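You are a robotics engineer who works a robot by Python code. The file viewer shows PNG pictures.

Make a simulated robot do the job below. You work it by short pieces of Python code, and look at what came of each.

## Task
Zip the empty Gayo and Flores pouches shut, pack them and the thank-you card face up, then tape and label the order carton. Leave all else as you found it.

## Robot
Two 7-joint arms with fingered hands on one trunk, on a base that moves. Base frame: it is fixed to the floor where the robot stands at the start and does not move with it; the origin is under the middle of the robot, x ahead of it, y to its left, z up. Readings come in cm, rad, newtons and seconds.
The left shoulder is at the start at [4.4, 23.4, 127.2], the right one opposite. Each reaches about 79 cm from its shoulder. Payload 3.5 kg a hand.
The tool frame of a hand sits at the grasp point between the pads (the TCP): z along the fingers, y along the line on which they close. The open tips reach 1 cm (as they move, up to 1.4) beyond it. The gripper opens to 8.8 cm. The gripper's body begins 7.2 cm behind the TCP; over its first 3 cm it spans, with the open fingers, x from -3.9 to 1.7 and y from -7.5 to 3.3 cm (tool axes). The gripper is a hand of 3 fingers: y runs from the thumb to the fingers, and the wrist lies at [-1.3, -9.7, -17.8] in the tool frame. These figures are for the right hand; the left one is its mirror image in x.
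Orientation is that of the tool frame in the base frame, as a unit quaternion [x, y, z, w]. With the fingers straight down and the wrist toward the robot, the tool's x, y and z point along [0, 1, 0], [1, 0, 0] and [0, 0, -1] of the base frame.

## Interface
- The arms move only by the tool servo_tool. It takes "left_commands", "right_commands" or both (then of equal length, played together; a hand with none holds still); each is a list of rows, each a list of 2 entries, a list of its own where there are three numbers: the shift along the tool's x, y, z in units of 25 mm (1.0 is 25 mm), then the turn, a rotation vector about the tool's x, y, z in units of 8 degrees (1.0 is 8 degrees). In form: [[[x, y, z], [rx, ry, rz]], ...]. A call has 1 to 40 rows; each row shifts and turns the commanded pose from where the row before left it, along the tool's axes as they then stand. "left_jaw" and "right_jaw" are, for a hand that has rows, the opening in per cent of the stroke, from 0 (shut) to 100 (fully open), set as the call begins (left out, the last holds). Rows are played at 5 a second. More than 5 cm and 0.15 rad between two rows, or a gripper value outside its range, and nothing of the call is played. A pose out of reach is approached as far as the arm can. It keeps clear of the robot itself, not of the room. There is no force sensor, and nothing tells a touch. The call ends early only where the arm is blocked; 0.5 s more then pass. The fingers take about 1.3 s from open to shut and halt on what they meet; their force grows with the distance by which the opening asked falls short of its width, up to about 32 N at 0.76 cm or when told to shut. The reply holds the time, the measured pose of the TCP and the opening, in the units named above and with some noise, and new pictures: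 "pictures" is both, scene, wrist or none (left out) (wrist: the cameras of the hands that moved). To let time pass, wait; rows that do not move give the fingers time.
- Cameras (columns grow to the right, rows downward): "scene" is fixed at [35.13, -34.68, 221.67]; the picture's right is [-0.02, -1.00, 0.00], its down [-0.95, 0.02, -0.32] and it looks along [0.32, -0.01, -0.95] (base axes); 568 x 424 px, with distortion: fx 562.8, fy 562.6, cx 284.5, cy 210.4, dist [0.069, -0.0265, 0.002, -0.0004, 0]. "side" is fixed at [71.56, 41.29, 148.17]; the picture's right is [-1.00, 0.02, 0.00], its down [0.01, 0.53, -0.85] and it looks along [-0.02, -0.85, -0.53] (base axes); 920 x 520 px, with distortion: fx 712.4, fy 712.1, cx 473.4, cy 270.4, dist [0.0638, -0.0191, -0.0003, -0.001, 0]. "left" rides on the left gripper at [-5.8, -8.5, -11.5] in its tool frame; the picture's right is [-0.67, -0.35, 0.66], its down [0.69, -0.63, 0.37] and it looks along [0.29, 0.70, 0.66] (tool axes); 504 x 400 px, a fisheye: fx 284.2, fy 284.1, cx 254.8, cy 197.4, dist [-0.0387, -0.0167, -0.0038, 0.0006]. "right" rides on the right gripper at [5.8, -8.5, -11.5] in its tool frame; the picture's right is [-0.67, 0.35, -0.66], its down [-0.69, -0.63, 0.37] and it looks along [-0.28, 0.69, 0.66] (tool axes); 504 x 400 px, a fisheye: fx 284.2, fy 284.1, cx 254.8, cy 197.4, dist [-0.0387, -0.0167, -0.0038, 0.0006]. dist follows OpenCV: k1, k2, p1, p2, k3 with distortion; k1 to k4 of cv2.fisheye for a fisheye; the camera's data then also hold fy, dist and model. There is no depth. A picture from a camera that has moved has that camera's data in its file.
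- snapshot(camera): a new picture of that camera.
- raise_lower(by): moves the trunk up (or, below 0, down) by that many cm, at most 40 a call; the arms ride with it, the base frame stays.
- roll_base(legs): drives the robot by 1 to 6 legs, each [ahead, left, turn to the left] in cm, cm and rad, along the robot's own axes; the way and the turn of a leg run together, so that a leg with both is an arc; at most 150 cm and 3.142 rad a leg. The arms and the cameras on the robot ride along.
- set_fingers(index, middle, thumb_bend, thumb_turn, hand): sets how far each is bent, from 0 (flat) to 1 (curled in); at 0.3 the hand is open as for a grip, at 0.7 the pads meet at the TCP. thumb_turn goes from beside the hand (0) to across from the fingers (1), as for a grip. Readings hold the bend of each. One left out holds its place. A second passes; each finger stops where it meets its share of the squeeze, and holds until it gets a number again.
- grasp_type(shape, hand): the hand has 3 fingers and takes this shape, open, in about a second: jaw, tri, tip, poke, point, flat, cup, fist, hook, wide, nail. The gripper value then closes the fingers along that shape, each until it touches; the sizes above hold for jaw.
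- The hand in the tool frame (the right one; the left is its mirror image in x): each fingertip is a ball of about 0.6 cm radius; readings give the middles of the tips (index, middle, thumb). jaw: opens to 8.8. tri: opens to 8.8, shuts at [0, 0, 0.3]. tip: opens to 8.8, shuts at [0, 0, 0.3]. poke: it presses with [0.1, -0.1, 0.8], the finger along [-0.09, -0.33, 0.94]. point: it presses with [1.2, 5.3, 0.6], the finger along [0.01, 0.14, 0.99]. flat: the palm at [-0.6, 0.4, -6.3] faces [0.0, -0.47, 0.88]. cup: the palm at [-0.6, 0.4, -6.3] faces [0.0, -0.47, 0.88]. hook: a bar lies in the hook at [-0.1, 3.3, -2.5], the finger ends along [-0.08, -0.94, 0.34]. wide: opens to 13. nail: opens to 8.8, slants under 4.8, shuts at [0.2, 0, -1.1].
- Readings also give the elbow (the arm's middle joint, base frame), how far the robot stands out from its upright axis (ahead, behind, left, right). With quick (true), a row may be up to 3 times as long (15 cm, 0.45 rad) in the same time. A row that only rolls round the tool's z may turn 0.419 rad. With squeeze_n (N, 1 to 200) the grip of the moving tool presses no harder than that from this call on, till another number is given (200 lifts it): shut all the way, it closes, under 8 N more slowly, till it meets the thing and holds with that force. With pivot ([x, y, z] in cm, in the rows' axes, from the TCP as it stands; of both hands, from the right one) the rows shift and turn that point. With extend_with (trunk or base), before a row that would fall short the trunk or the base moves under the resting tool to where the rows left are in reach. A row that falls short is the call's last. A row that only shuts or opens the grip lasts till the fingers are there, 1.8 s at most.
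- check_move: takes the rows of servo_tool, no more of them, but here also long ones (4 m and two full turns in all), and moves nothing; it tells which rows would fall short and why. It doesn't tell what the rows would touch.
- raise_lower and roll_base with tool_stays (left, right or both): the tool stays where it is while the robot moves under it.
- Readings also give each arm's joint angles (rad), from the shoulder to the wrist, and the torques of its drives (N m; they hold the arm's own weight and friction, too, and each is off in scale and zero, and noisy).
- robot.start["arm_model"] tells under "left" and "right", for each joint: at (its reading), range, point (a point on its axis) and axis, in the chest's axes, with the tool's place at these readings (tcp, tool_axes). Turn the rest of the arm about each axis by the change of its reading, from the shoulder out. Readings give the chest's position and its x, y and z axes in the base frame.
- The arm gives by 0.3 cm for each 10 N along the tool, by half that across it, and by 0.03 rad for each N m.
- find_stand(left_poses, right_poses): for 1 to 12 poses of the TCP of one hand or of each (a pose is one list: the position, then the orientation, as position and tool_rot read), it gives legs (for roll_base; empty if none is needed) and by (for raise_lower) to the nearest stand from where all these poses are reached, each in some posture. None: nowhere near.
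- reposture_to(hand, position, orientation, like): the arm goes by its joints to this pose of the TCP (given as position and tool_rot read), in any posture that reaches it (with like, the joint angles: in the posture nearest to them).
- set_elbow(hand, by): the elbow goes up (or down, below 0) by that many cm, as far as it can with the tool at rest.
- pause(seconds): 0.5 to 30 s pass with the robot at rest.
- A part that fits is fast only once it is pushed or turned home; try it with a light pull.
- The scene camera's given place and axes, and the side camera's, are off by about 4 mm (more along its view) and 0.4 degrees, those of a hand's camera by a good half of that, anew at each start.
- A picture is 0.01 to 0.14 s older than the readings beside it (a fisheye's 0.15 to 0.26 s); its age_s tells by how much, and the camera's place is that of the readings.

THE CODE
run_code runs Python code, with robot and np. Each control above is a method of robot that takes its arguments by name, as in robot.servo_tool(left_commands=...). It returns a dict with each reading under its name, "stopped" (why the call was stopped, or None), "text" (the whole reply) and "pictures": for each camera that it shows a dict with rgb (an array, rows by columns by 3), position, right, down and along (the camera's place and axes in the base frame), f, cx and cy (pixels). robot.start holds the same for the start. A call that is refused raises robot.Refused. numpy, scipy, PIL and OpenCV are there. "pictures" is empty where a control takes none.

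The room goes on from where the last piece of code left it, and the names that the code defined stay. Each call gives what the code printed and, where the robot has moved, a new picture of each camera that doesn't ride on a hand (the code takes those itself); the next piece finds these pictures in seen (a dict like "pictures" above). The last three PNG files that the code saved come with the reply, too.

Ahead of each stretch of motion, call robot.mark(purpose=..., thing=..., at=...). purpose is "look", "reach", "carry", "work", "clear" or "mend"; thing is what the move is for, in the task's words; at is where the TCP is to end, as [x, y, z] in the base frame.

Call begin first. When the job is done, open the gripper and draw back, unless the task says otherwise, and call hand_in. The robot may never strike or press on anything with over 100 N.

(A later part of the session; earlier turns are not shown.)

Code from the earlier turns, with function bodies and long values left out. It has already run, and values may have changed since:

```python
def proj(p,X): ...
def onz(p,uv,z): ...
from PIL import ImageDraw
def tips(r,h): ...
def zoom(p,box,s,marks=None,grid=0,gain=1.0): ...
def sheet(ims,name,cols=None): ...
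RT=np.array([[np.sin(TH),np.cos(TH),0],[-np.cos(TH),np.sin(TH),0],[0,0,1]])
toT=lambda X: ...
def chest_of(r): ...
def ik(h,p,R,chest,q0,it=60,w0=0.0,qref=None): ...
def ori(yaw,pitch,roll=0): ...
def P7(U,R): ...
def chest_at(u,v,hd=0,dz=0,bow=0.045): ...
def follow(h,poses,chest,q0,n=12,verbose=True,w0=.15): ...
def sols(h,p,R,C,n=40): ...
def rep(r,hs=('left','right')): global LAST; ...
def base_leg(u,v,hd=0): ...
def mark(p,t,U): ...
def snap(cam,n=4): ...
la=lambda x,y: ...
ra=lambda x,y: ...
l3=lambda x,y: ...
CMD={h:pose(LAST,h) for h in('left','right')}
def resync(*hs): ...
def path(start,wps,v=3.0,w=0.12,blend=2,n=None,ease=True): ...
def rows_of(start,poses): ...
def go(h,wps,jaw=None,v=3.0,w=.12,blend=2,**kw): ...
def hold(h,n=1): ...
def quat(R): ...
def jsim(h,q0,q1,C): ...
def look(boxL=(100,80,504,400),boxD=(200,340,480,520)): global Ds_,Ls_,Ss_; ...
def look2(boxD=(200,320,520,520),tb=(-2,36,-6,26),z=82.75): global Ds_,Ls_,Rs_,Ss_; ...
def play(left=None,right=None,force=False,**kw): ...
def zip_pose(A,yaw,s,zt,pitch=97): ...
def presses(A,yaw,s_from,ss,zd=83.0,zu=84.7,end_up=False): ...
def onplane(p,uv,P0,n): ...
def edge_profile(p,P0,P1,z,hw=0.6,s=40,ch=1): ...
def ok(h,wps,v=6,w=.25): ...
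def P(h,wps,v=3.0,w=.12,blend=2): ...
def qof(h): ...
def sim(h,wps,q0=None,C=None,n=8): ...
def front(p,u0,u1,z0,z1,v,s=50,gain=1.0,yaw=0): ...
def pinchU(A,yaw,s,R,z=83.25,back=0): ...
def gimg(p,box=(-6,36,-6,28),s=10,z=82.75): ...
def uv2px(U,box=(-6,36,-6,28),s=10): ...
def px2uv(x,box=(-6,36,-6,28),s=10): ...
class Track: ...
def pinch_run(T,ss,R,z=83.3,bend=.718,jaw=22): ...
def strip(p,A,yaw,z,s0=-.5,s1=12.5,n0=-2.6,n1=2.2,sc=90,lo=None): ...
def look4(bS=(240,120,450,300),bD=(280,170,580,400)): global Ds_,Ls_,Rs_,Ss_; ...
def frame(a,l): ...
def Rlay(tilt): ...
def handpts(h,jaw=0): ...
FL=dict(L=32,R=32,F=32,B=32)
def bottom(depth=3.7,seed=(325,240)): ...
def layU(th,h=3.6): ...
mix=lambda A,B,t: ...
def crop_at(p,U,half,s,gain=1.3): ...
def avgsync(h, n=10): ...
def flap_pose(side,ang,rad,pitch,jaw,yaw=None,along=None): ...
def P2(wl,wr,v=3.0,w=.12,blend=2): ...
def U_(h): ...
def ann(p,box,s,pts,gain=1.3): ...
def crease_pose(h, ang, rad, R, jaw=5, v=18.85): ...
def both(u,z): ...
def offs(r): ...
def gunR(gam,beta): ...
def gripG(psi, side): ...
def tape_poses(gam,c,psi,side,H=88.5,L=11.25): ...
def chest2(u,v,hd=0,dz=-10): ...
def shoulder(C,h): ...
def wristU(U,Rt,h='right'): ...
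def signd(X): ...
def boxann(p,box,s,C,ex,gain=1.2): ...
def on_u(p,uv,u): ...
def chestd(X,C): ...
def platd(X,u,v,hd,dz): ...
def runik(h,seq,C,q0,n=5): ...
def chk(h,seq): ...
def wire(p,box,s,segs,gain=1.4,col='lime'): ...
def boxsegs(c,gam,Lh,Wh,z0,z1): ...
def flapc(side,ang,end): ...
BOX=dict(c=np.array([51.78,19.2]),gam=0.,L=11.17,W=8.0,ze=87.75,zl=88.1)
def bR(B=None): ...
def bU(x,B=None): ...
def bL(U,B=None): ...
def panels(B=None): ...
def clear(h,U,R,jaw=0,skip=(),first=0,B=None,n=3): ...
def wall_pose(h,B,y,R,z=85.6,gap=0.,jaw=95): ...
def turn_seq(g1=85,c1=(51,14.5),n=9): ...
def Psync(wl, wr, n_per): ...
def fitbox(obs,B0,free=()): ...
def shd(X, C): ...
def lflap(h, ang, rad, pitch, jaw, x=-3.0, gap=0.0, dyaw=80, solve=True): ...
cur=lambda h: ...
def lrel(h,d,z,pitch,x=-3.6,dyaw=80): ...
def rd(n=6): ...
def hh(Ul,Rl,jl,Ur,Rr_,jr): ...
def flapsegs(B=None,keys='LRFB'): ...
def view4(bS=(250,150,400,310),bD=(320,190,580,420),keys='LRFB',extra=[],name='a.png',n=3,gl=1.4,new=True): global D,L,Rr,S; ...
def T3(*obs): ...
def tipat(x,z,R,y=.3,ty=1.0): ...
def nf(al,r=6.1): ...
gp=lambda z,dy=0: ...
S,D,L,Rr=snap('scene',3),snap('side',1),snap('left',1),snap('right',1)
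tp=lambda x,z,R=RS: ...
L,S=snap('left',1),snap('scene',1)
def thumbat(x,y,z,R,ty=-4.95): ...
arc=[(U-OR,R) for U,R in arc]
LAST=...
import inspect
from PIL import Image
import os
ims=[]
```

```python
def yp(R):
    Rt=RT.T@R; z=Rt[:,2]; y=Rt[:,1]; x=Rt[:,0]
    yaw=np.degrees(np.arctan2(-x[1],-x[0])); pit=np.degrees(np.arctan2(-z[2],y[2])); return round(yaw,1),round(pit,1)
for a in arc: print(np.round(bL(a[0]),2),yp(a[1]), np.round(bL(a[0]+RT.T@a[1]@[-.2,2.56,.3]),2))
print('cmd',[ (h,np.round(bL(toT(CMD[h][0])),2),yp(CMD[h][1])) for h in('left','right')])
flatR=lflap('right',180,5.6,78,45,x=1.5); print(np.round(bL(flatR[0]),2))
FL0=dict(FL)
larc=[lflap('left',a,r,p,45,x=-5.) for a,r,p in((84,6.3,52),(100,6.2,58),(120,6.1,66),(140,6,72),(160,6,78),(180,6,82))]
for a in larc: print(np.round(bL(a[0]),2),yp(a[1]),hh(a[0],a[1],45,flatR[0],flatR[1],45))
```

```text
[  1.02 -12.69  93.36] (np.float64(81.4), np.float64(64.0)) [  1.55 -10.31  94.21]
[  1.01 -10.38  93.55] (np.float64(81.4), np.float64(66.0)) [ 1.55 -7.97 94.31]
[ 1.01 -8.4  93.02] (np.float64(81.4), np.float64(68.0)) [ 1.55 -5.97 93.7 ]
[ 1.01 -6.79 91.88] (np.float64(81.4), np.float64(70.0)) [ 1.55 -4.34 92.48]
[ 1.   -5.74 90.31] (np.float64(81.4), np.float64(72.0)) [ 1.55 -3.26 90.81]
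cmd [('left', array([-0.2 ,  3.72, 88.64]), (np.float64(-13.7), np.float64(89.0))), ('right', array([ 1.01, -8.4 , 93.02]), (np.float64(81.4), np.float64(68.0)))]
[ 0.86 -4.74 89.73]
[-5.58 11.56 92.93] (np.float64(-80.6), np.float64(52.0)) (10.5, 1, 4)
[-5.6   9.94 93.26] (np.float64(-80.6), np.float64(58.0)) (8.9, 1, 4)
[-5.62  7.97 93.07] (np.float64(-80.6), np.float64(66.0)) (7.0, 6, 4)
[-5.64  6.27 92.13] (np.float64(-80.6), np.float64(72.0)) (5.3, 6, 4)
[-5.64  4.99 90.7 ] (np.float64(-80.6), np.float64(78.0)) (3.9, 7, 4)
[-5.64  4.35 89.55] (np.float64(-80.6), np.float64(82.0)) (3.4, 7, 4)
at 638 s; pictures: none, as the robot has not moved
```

```python
flatR=lflap('right',180,5.6,76,45,x=1.5)
up1=(toT(CMD['left'][0])+[0,0,5],ori(-20,87))
up2=(bU([-2.5,6.5,99.3]),ori(-48,76))
up3=(bU([-5.,12.5,98.3]),ori(-72,60))
pre=(larc[0][0]+bR()@[0,1.2,.3],larc[0][1])
FL['F']=160
s=(toT(CMD['left'][0]),CMD['left'][1])
ps=P('left',[up1,up2,up3,pre],v=2.8,w=.13)
print([list(clear('left',toT(p),R,45,skip=('fL','fR'),n=1).items())[0] for p,R in ps])
print(ok('left',[up1,up2,up3,pre]+larc), ok('right',[arc[3],arc[4],flatR]))
```

```text
[('fB', (1.46, 13)), ('fF', (2.25, 0)), ('fB', (2.17, 9)), ('fB', (1.46, 9)), ('fB', (0.94, 9)), ('fB', (0.97, 2)), ('fB', (1.24, 2)), ('fB', (1.6, 2)), ('fB', (2.38, 2)), ('fB', (2.76, 0)), ('fB', (2.22, 0)), ('fB', (1.16, 0)), ('fB', (1.03, 0)), ('fB', (1.16, 0))]
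(True, [1, 4, 7, 8, 9, 10, 11, 12, 13, 14], 'every row is in reach') (True, [1, 2, 3], 'every row is in reach')
at 640 s; pictures: scene, side
```

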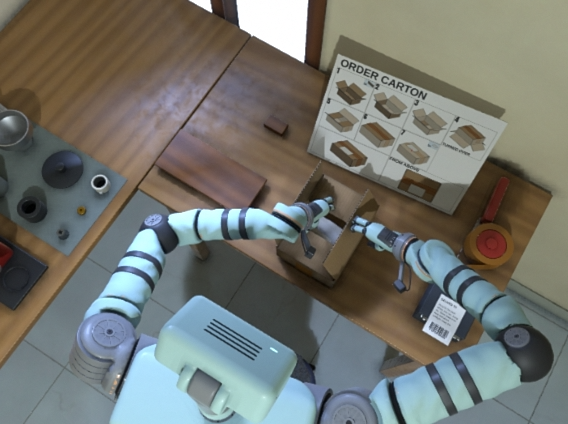

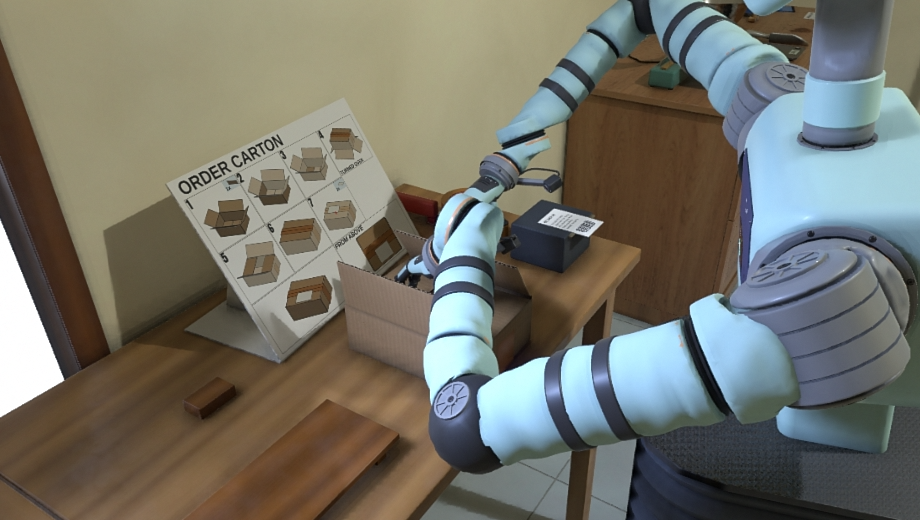

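```python
up1=(toT(CMD['left'][0])+[0.3,0,6],ori(-17,88))
up2=(bU([-2.3,5.5,100.]),ori(-44,78))
up3=(bU([-5.,12.8,98.8]),ori(-72,60))
mark('work','order carton, right long flap',arc[4][0])
r=go('right',[arc[3],arc[4]],v=1.3,w=.1,blend=1)
mark('reach','order carton, left long flap',pre[0])
pl=P('left',[up1,up2,up3,pre],v=2.8,w=.13); pr=P('right',[flatR],v=.5,blend=1)
r=play(left=pl,right=pr,lj=45)
FL['F']=180
view4((255,155,405,315),(330,180,620,440),name='a.png',keys='FB')
```

```text
t 641.4 stopped: None
  right tcp [55.71 16.01 90.23] z [-0.31  0.04 -0.95] y [-0.94  0.14  0.31] w 3.91 bend [0.52, 0.52, 0.53, 1.0] 
     q [ 1.81  1.25 -2.19  1.91 -2.42 -0.28 -2.22] elb [ 89.   4. 124.]
   off right [-0.14 -0.13 -0.08] [-0.06 -0.04  0.24]
t 645.0 stopped: None
  left tcp [37.72  9.83 94.31] z [ 0.64  0.12 -0.76] y [0.75 0.13 0.65] w 5.47 bend [0.41, 0.37, 0.49, 1.0] 
     q [ 0.75  0.52 -0.41  1.53  2.35 -1.43 -0.75] elb [ 12. -20.  95.]
  right tcp [54.55 15.8  89.95] z [-0.24  0.04 -0.97] y [-0.95  0.18  0.24] w 4.0 bend [0.53, 0.52, 0.51, 1.0] 
     q [ 1.85  1.19 -2.21  1.92 -2.42 -0.18 -2.2 ] elb [ 87.   5. 124.]
   off left [0.43 0.08 1.08] [ 0.76 -2.6   0.48]
   off right [-0.29 -0.2   0.14] [-0.26 -0.06  0.24]
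at 648 s; pictures: scene, side, a.png
```

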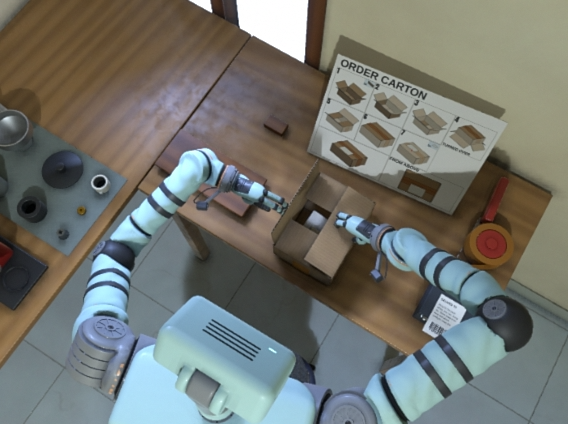

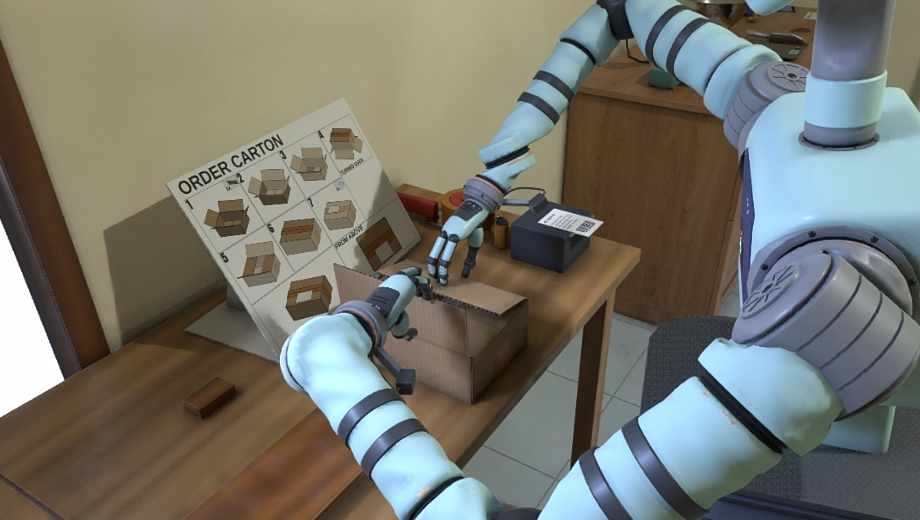

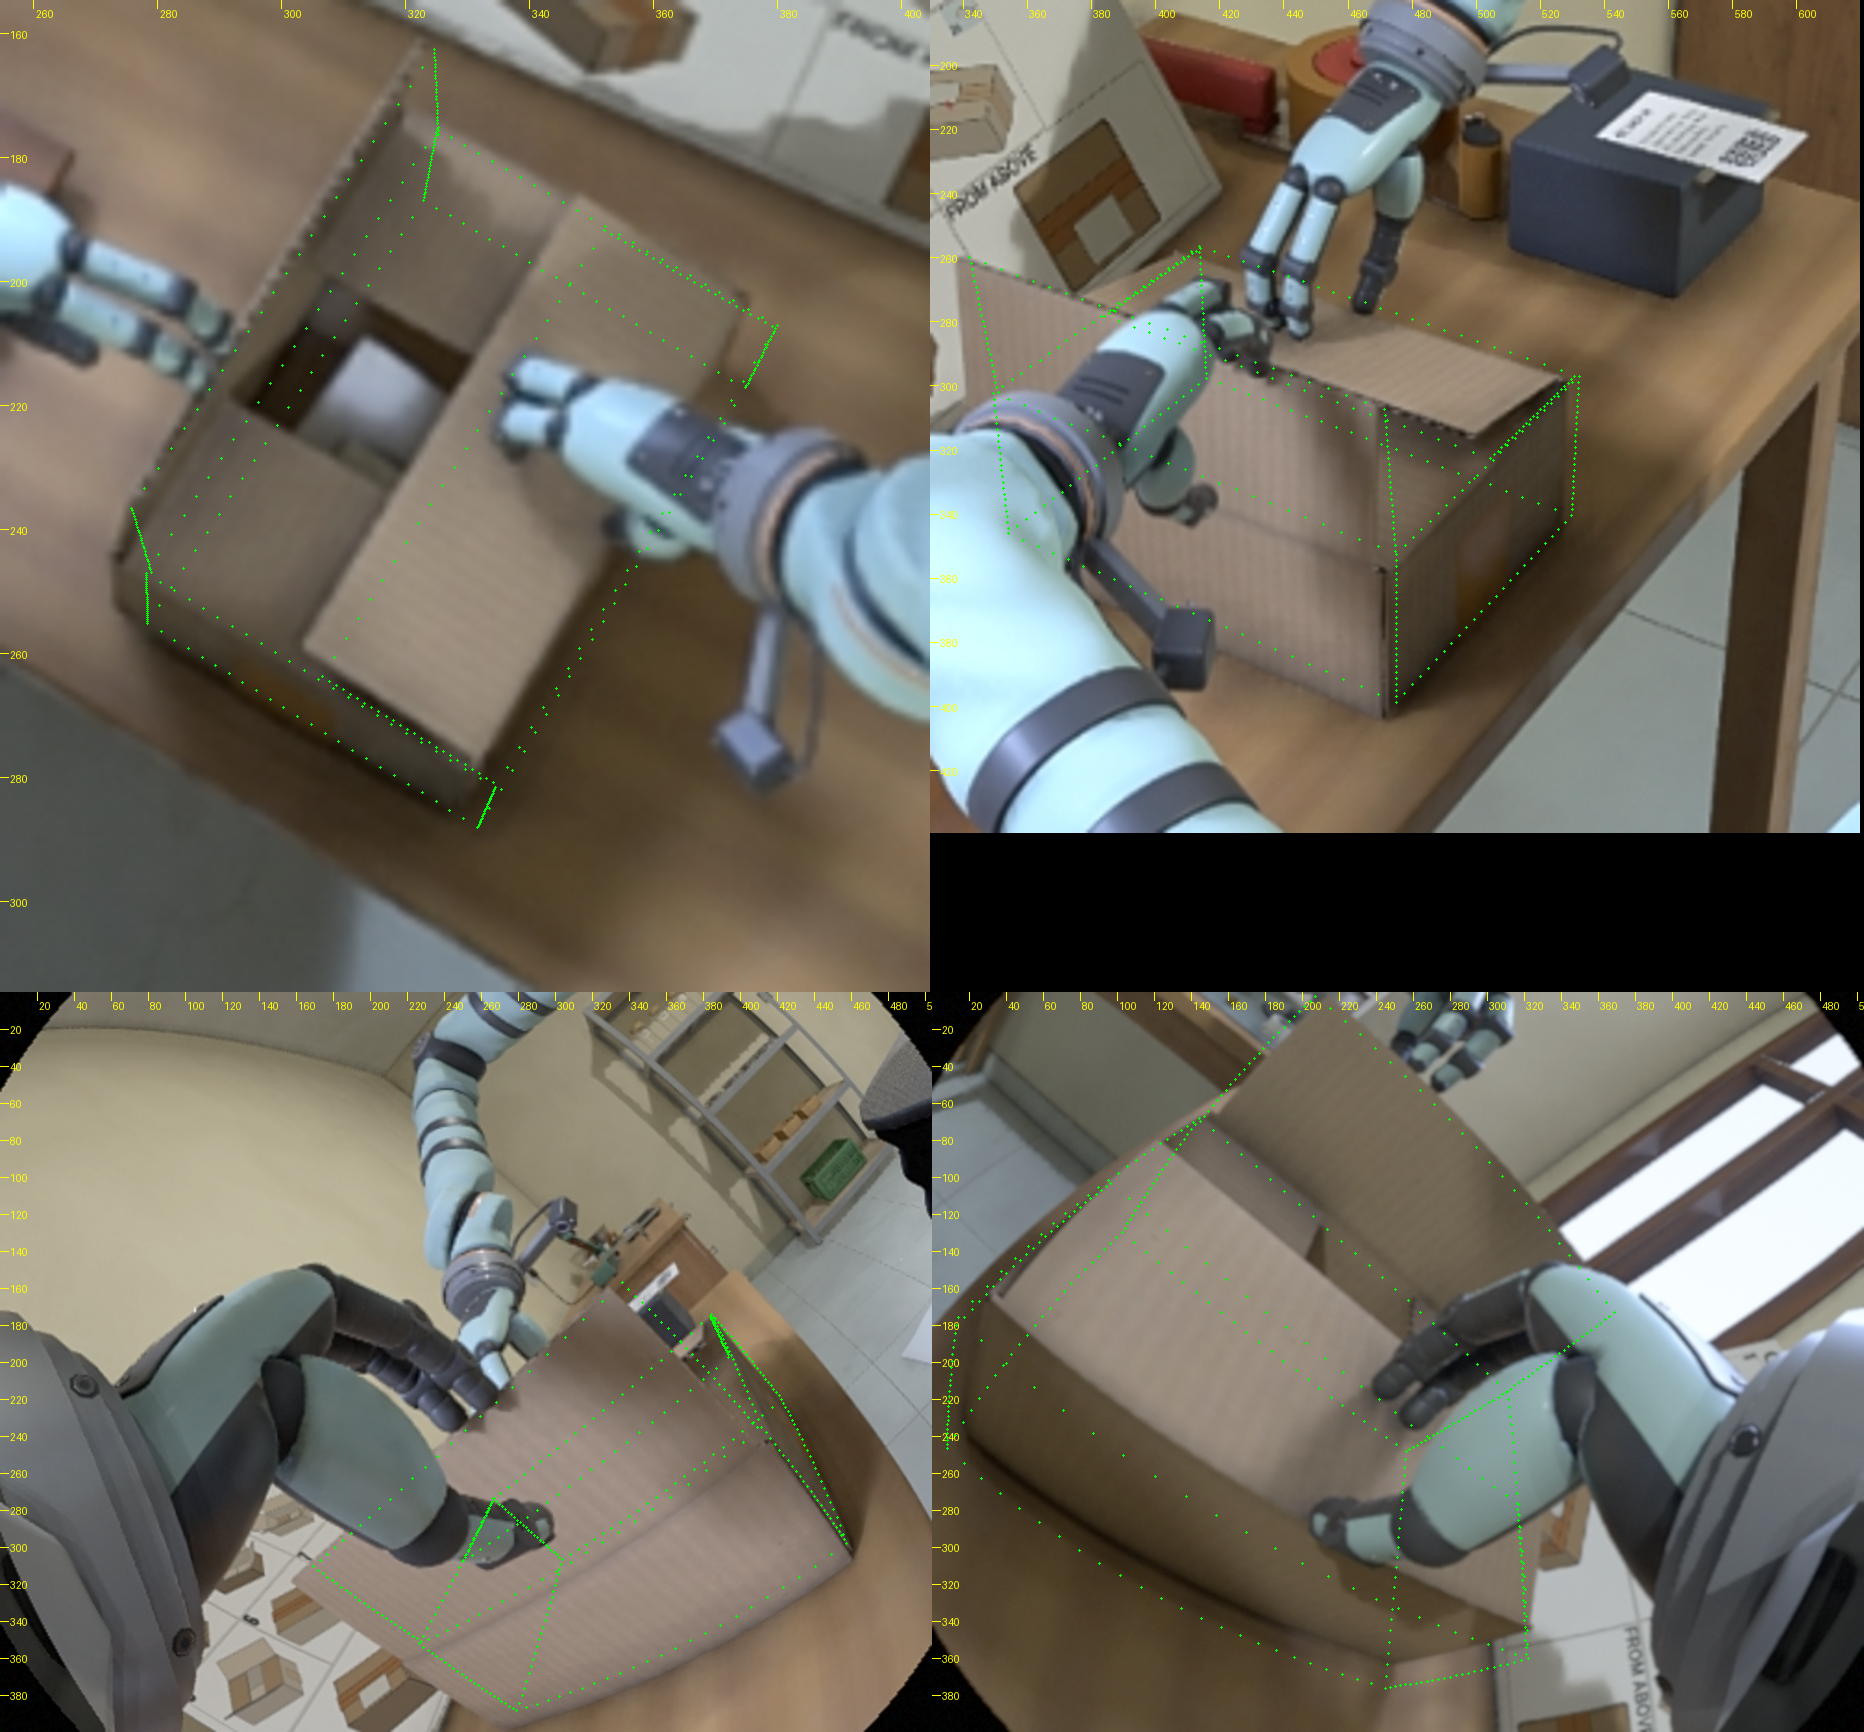

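```python
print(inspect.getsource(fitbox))
obs=[(S,(332.2,277.5),(-1,-1,'zl')),(S,(374.2,201.5),(1,-1,'zl')),(D,(471,403.5),(-1,1,79.85)),(D,(470,356),(-1,1,'zl')),(L,(460,307),(-1,1,79.85)),(L,(413,243),(-1,1,'zl')),(Rr,(35,165),(-1,-1,'zl')),(Rr,(323,344),(1,-1,'zl')),(Rr,(18,240),(-1,-1,79.85)),(Rr,(245,363),(1,-1,79.85))]
res=fitbox(obs,BOX); print(res)
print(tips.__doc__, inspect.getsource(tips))
```

```text
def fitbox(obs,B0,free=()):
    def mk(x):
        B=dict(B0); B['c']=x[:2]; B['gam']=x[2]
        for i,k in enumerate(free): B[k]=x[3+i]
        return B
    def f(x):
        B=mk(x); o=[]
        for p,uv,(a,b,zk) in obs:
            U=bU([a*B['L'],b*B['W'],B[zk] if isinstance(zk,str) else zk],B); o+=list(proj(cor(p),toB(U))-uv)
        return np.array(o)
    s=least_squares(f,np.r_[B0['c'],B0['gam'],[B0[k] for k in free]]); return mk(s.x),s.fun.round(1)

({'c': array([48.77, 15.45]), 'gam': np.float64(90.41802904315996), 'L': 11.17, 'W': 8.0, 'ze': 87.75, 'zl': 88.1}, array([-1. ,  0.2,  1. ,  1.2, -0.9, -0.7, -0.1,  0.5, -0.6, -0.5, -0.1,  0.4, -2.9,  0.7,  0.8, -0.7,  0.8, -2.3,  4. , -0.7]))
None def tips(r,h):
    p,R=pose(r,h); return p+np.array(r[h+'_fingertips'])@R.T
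at 648 s; pictures: none, as the robot has not moved
```

```python
BOX=res[0]; FL['B']=85; FL['F']=172
OL=np.array([.3,.1,-.15]); OR=np.array([-.2,-.15,-.08])
larc=[lflap('left',a,r,p,45,x=-5.5) for a,r,p in((85,6.2,52),(100,6.1,58),(120,6.0,66),(140,5.9,72),(160,5.9,78))]
larc=[(U-OL,R) for U,R in larc]
cur=toT(CMD['left'][0]); print(np.round(bL(cur),2),[np.round(bL(a[0]),2) for a in larc])
off1=(cur+[-2.9,0,1.0],CMD['left'][1]); off2=(larc[0][0]+[-1.2,0,0],larc[0][1])
e1=(bU([-6.0,3.6,89.85])-OL,ori(BOX['gam']-90-82,81))
e2=(bU([-6.2,0.2,89.65])-OL,ori(BOX['gam']-90-84,84))
e3=(bU([-6.2,0.0,89.15])-OL,ori(BOX['gam']-90-85,89))
r1=(bU([1.2,-5.2,89.15])-OR,ori(81.4,87))
print(ok('left',[off1,off2]+larc+[e1,e2,e3]),ok('right',[r1]))
for a in larc[-1:]+[e1,e2,e3]: print(hh(a[0]+OL,a[1],45,r1[0]+OR,r1[1],45))
C=chest_of(LAST); w,mm,out=runik('left',[(U,RT.T@R) for U,R in [off1,off2]+larc+[e1,e2,e3]],C,qof('left')); print(w,mm); 
for o in out: print(np.round(o[0],2),o[1].round(0),o[2].round(0))
```

```text
[-5.62 11.52 93.23] [array([-6.18, 11.74, 93.01]), array([-6.2 , 10.26, 93.32]), array([-6.22,  8.32, 93.13]), array([-6.23,  6.65, 92.21]), array([-6.24,  5.38, 90.82])]
(True, [1, 2, 3, 4, 5, 6, 7, 8, 9, 10], 'every row is in reach') (True, [1], 'every row is in reach')
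(4.9, 7, 4)
(4.0, 7, 4)
(3.6, 8, 5)
(3.5, 12, 5)
0.001722600931466751 0.5281911525473886
[ 0.74  0.46 -0.24  1.48  2.33 -1.68 -0.63] [ 14. -20.  94.] [ 16.   8. 102.]
[ 0.69  0.38 -0.2   1.52  2.24 -1.69 -0.6 ] [ 16. -20.  93.] [ 17.   7. 101.]
[ 0.69  0.36 -0.2   1.54  2.2  -1.68 -0.59] [ 17. -20.  92.] [ 19.   7. 101.]
[ 0.73  0.38 -0.28  1.59  2.12 -1.65 -0.5 ] [ 16. -19.  93.] [ 21.   7. 103.]
[ 0.8   0.41 -0.4   1.64  2.01 -1.61 -0.39] [ 15. -18.  95.] [ 24.   8. 105.]
[ 0.86  0.43 -0.51  1.64  1.93 -1.57 -0.32] [ 15. -16.  96.] [ 27.   8. 106.]
[ 0.93  0.44 -0.62  1.63  1.87 -1.54 -0.26] [ 16. -15.  97.] [ 30.   8. 106.]
[ 0.98  0.42 -0.7   1.59  1.86 -1.52 -0.26] [ 16. -14.  98.] [ 33.   9. 106.]
[ 1.06  0.36 -0.79  1.55  1.82 -1.5  -0.21] [ 18. -12. 100.] [ 37.   9. 106.]
[ 1.13  0.36 -0.87  1.53  1.83 -1.51 -0.18] [ 19. -11. 101.] [ 38.   9. 107.]
at 650 s; pictures: scene, side
```

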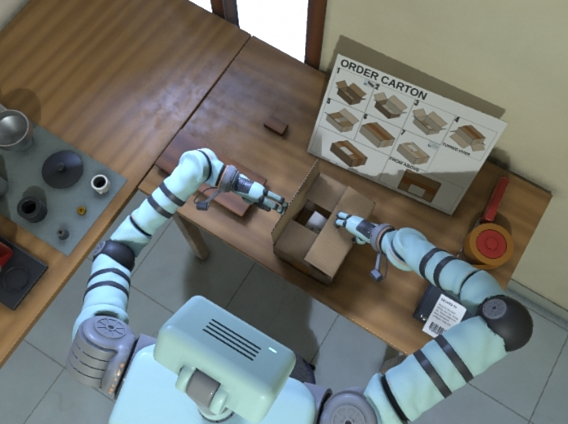

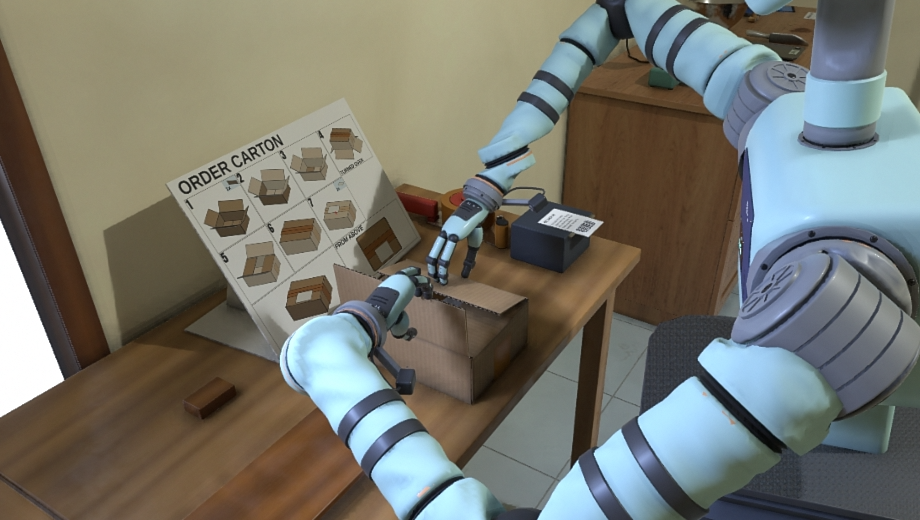

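```python
off0=(cur+[-.2,0,2.4],CMD['left'][1]); off1=(cur+[-2.0,0,2.2],CMD['left'][1]); off2=(larc[0][0]+[-1.3,0,0.1],larc[0][1])
mark('mend','order carton, left long flap',off2[0])
pl=P('left',[off0,off1,off2],v=1.6,blend=1); pr=P('right',[r1],v=.5,w=.06,blend=1)
r=play(left=pl,right=pr)
mark('work','order carton, left long flap',larc[-1][0])
r=go('left',larc,v=1.2,w=.1,blend=1)
FL['B']=160; FL['F']=180
view4((255,155,405,315),(330,180,620,440),name='a.png',keys='FB',n=2)
```

```text
t 653.0 stopped: None
  left tcp [35.99  9.62 94.94] z [ 0.66  0.13 -0.74] y [0.73 0.14 0.67] w 3.9 bend [0.52, 0.52, 0.53, 1.0] 
     q [ 0.73  0.55 -0.37  1.55  2.38 -1.44 -0.74] elb [ 12. -20.  95.]
  right tcp [53.79 16.59 89.5 ] z [-0.05  0.   -1.  ] y [-0.99  0.14  0.05] w 4.09 bend [0.51, 0.52, 0.5, 1.0] 
     q [ 2.1   0.94 -2.49  1.83 -2.41 -0.26 -1.98] elb [ 79.   5. 129.]
   off left [0.22 0.43 1.83] [ 1.05 -3.89  0.45]
   off right [-0.37 -0.25  0.27] [-0.24 -0.11  0.49]
!! FELL SHORT left time_s: 653.0
left_position: [77.7, -32.59, 94.94]
left_tool_rot: [0.915, -0.182, -0.067, 0.352]
left_width: 3.9
left_shape: jaw
left_bend: [0.52, 0.52, 0.53, 1.0]
left_fingertips: [[-0.5, 2.63, 0.26], [0.88, 2.64, 0.27], [0.04, -2.63, 0.26]]
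left_joint angles: [0.731, 0.55, -0.372, 1.553, 2.377, -1
t 655.4 stopped: None
  left tcp [43.47  9.11 90.92] z [ 0.2   0.03 -0.98] y [0.96 0.19 0.21] w 3.99 bend [0.5, 0.52, 0.53, 1.0] 
     q [ 0.99  0.53 -0.74  1.66  1.9  -1.39 -0.27] elb [ 13. -14. 100.]
   off left [ 0.05 -0.06  0.1 ] [-0.35  0.05  0.43]
at 656 s; pictures: scene, side, a.png
```

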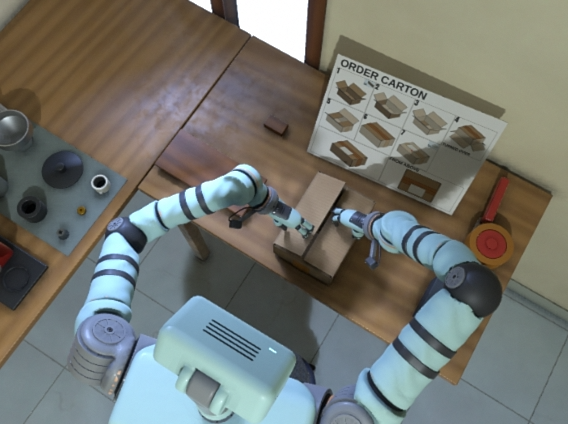

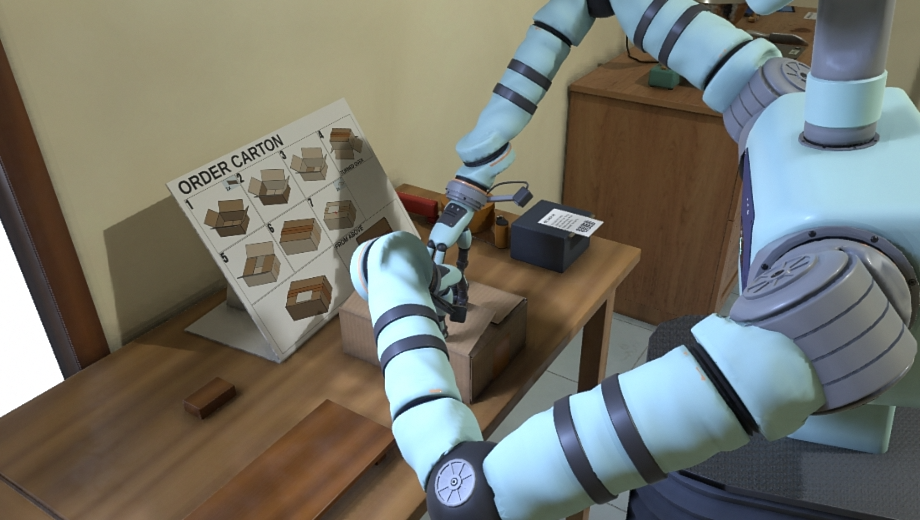

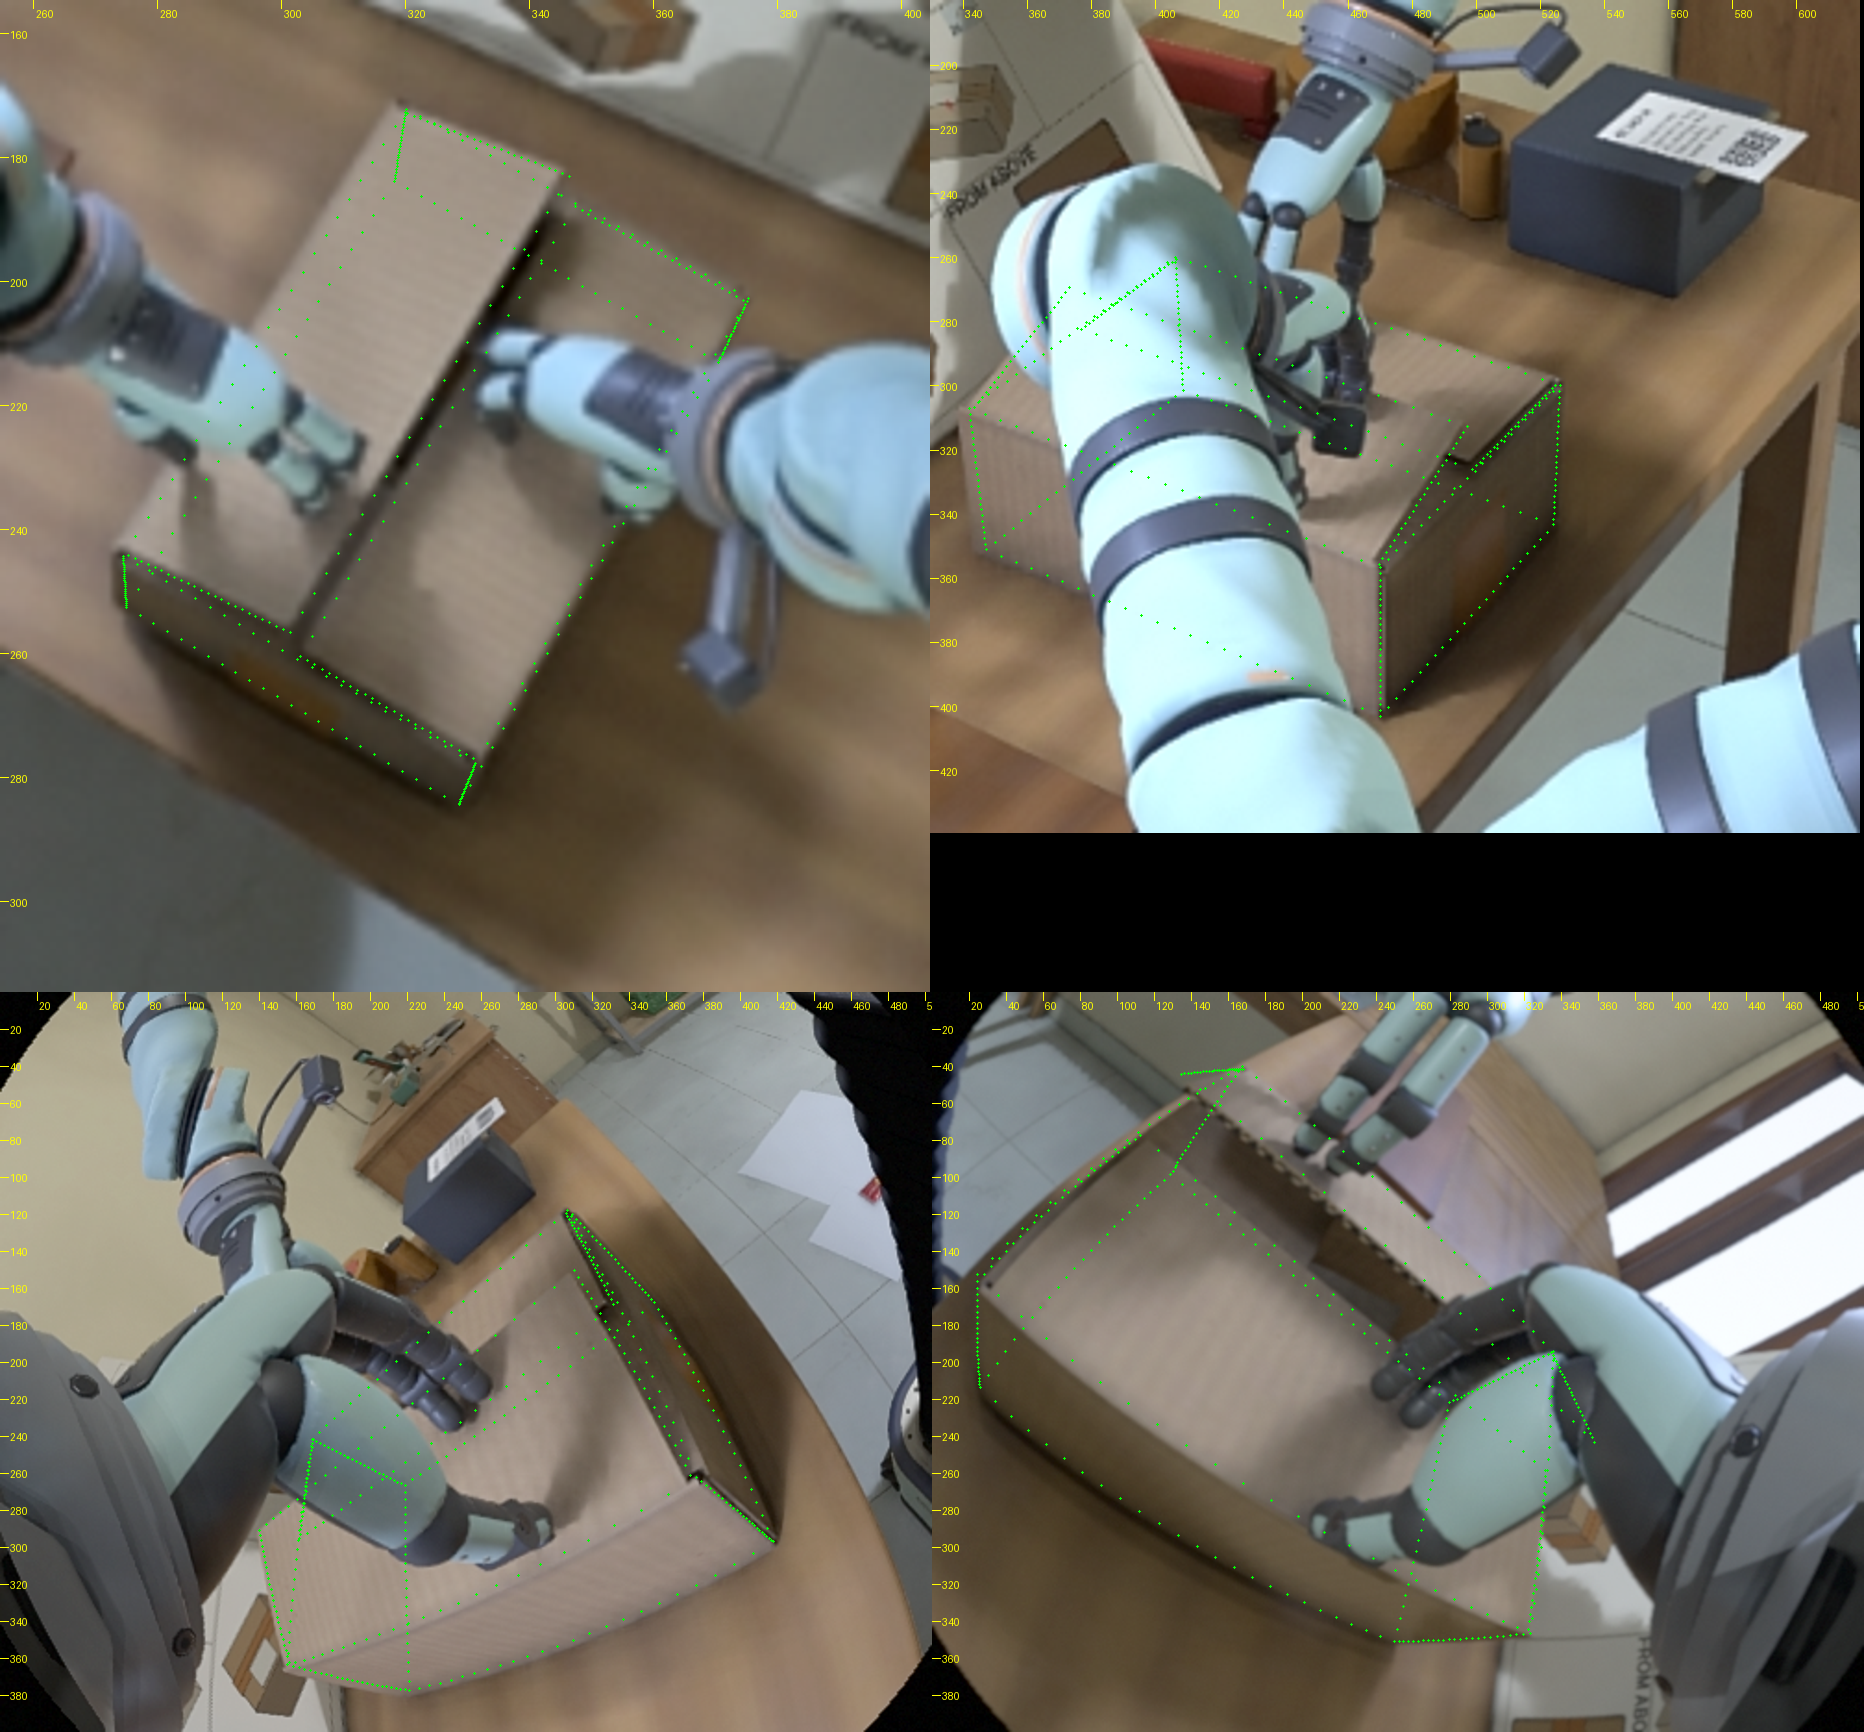

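```python
X=onz(L,(450,110),0.); print('base',np.round(X,1),'table',np.round(toT(X),1))
ims=[zoom(L,(380,30,504,190),4,gain=1.2)]
for k in ['L0','R0','S0','D0','L1','L2','L3','Lc','L5','R5','Rs_','Ls_','L6','L7','LW','RW']:
    p=globals()[k]
    try:
        uv=proj(p,X); dz=(X-np.array(p['position']))@np.array(p['along'])
        h_,w_=p['rgb'].shape[:2]
        if dz>0 and 0<uv[0]<w_ and 0<uv[1]<h_:
            im=zoom(p,(0,0,w_,h_),600/w_,marks=[uv]); ImageDraw.Draw(im).text((5,5),k,fill='yellow'); ims.append(im); print(k,np.round(uv))
    except Exception as e: print(k,e)
sheet(ims[:6],'c.png',3)
```

```text
base [-21.  -86.1   0. ] table [134.9 -43.5   0. ]
D0 [819. 493.]
L6 [238. 169.]
at 656 s; pictures: c.png
```

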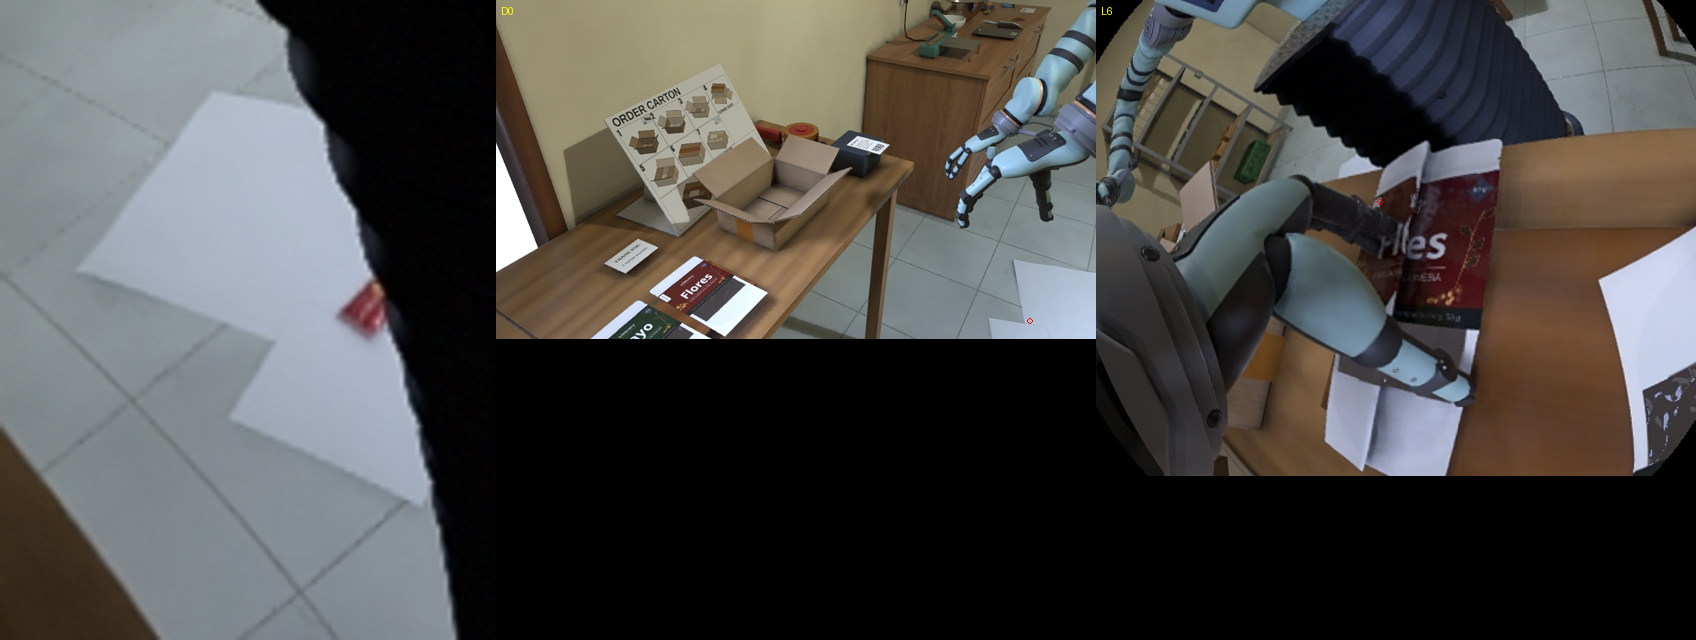

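```python
OL=np.array([.15,0,-.05])
e1=(bU([-6.1,3.6,89.9])-OL,ori(BOX['gam']-90-82,81))
e2=(bU([-6.2,0.2,89.7])-OL,ori(BOX['gam']-90-84,84))
e3=(bU([-6.2,0.0,89.2])-OL,ori(BOX['gam']-90-85,89))
mark('work','order carton, both long flaps',e3[0])
r=go('left',[e1,e2,e3+(.4,)],v=1.1,w=.06,blend=1)
FL['B']=180
view4((255,155,405,315),(330,180,620,440),name='a.png',keys='FB',n=2)
```

```text
t 658.7 stopped: None
  left tcp [48.6   9.19 89.4 ] z [ 0.01 -0.   -1.  ] y [0.99 0.1  0.01] w 3.78 bend [0.53, 0.52, 0.54, 1.0] 
     q [ 1.16  0.38 -0.9   1.54  1.84 -1.48 -0.15] elb [ 18. -10. 102.]
   off left [-0.06 -0.07  0.15] [-0.23  0.34  0.54]
at 660 s; pictures: scene, side, a.png
```

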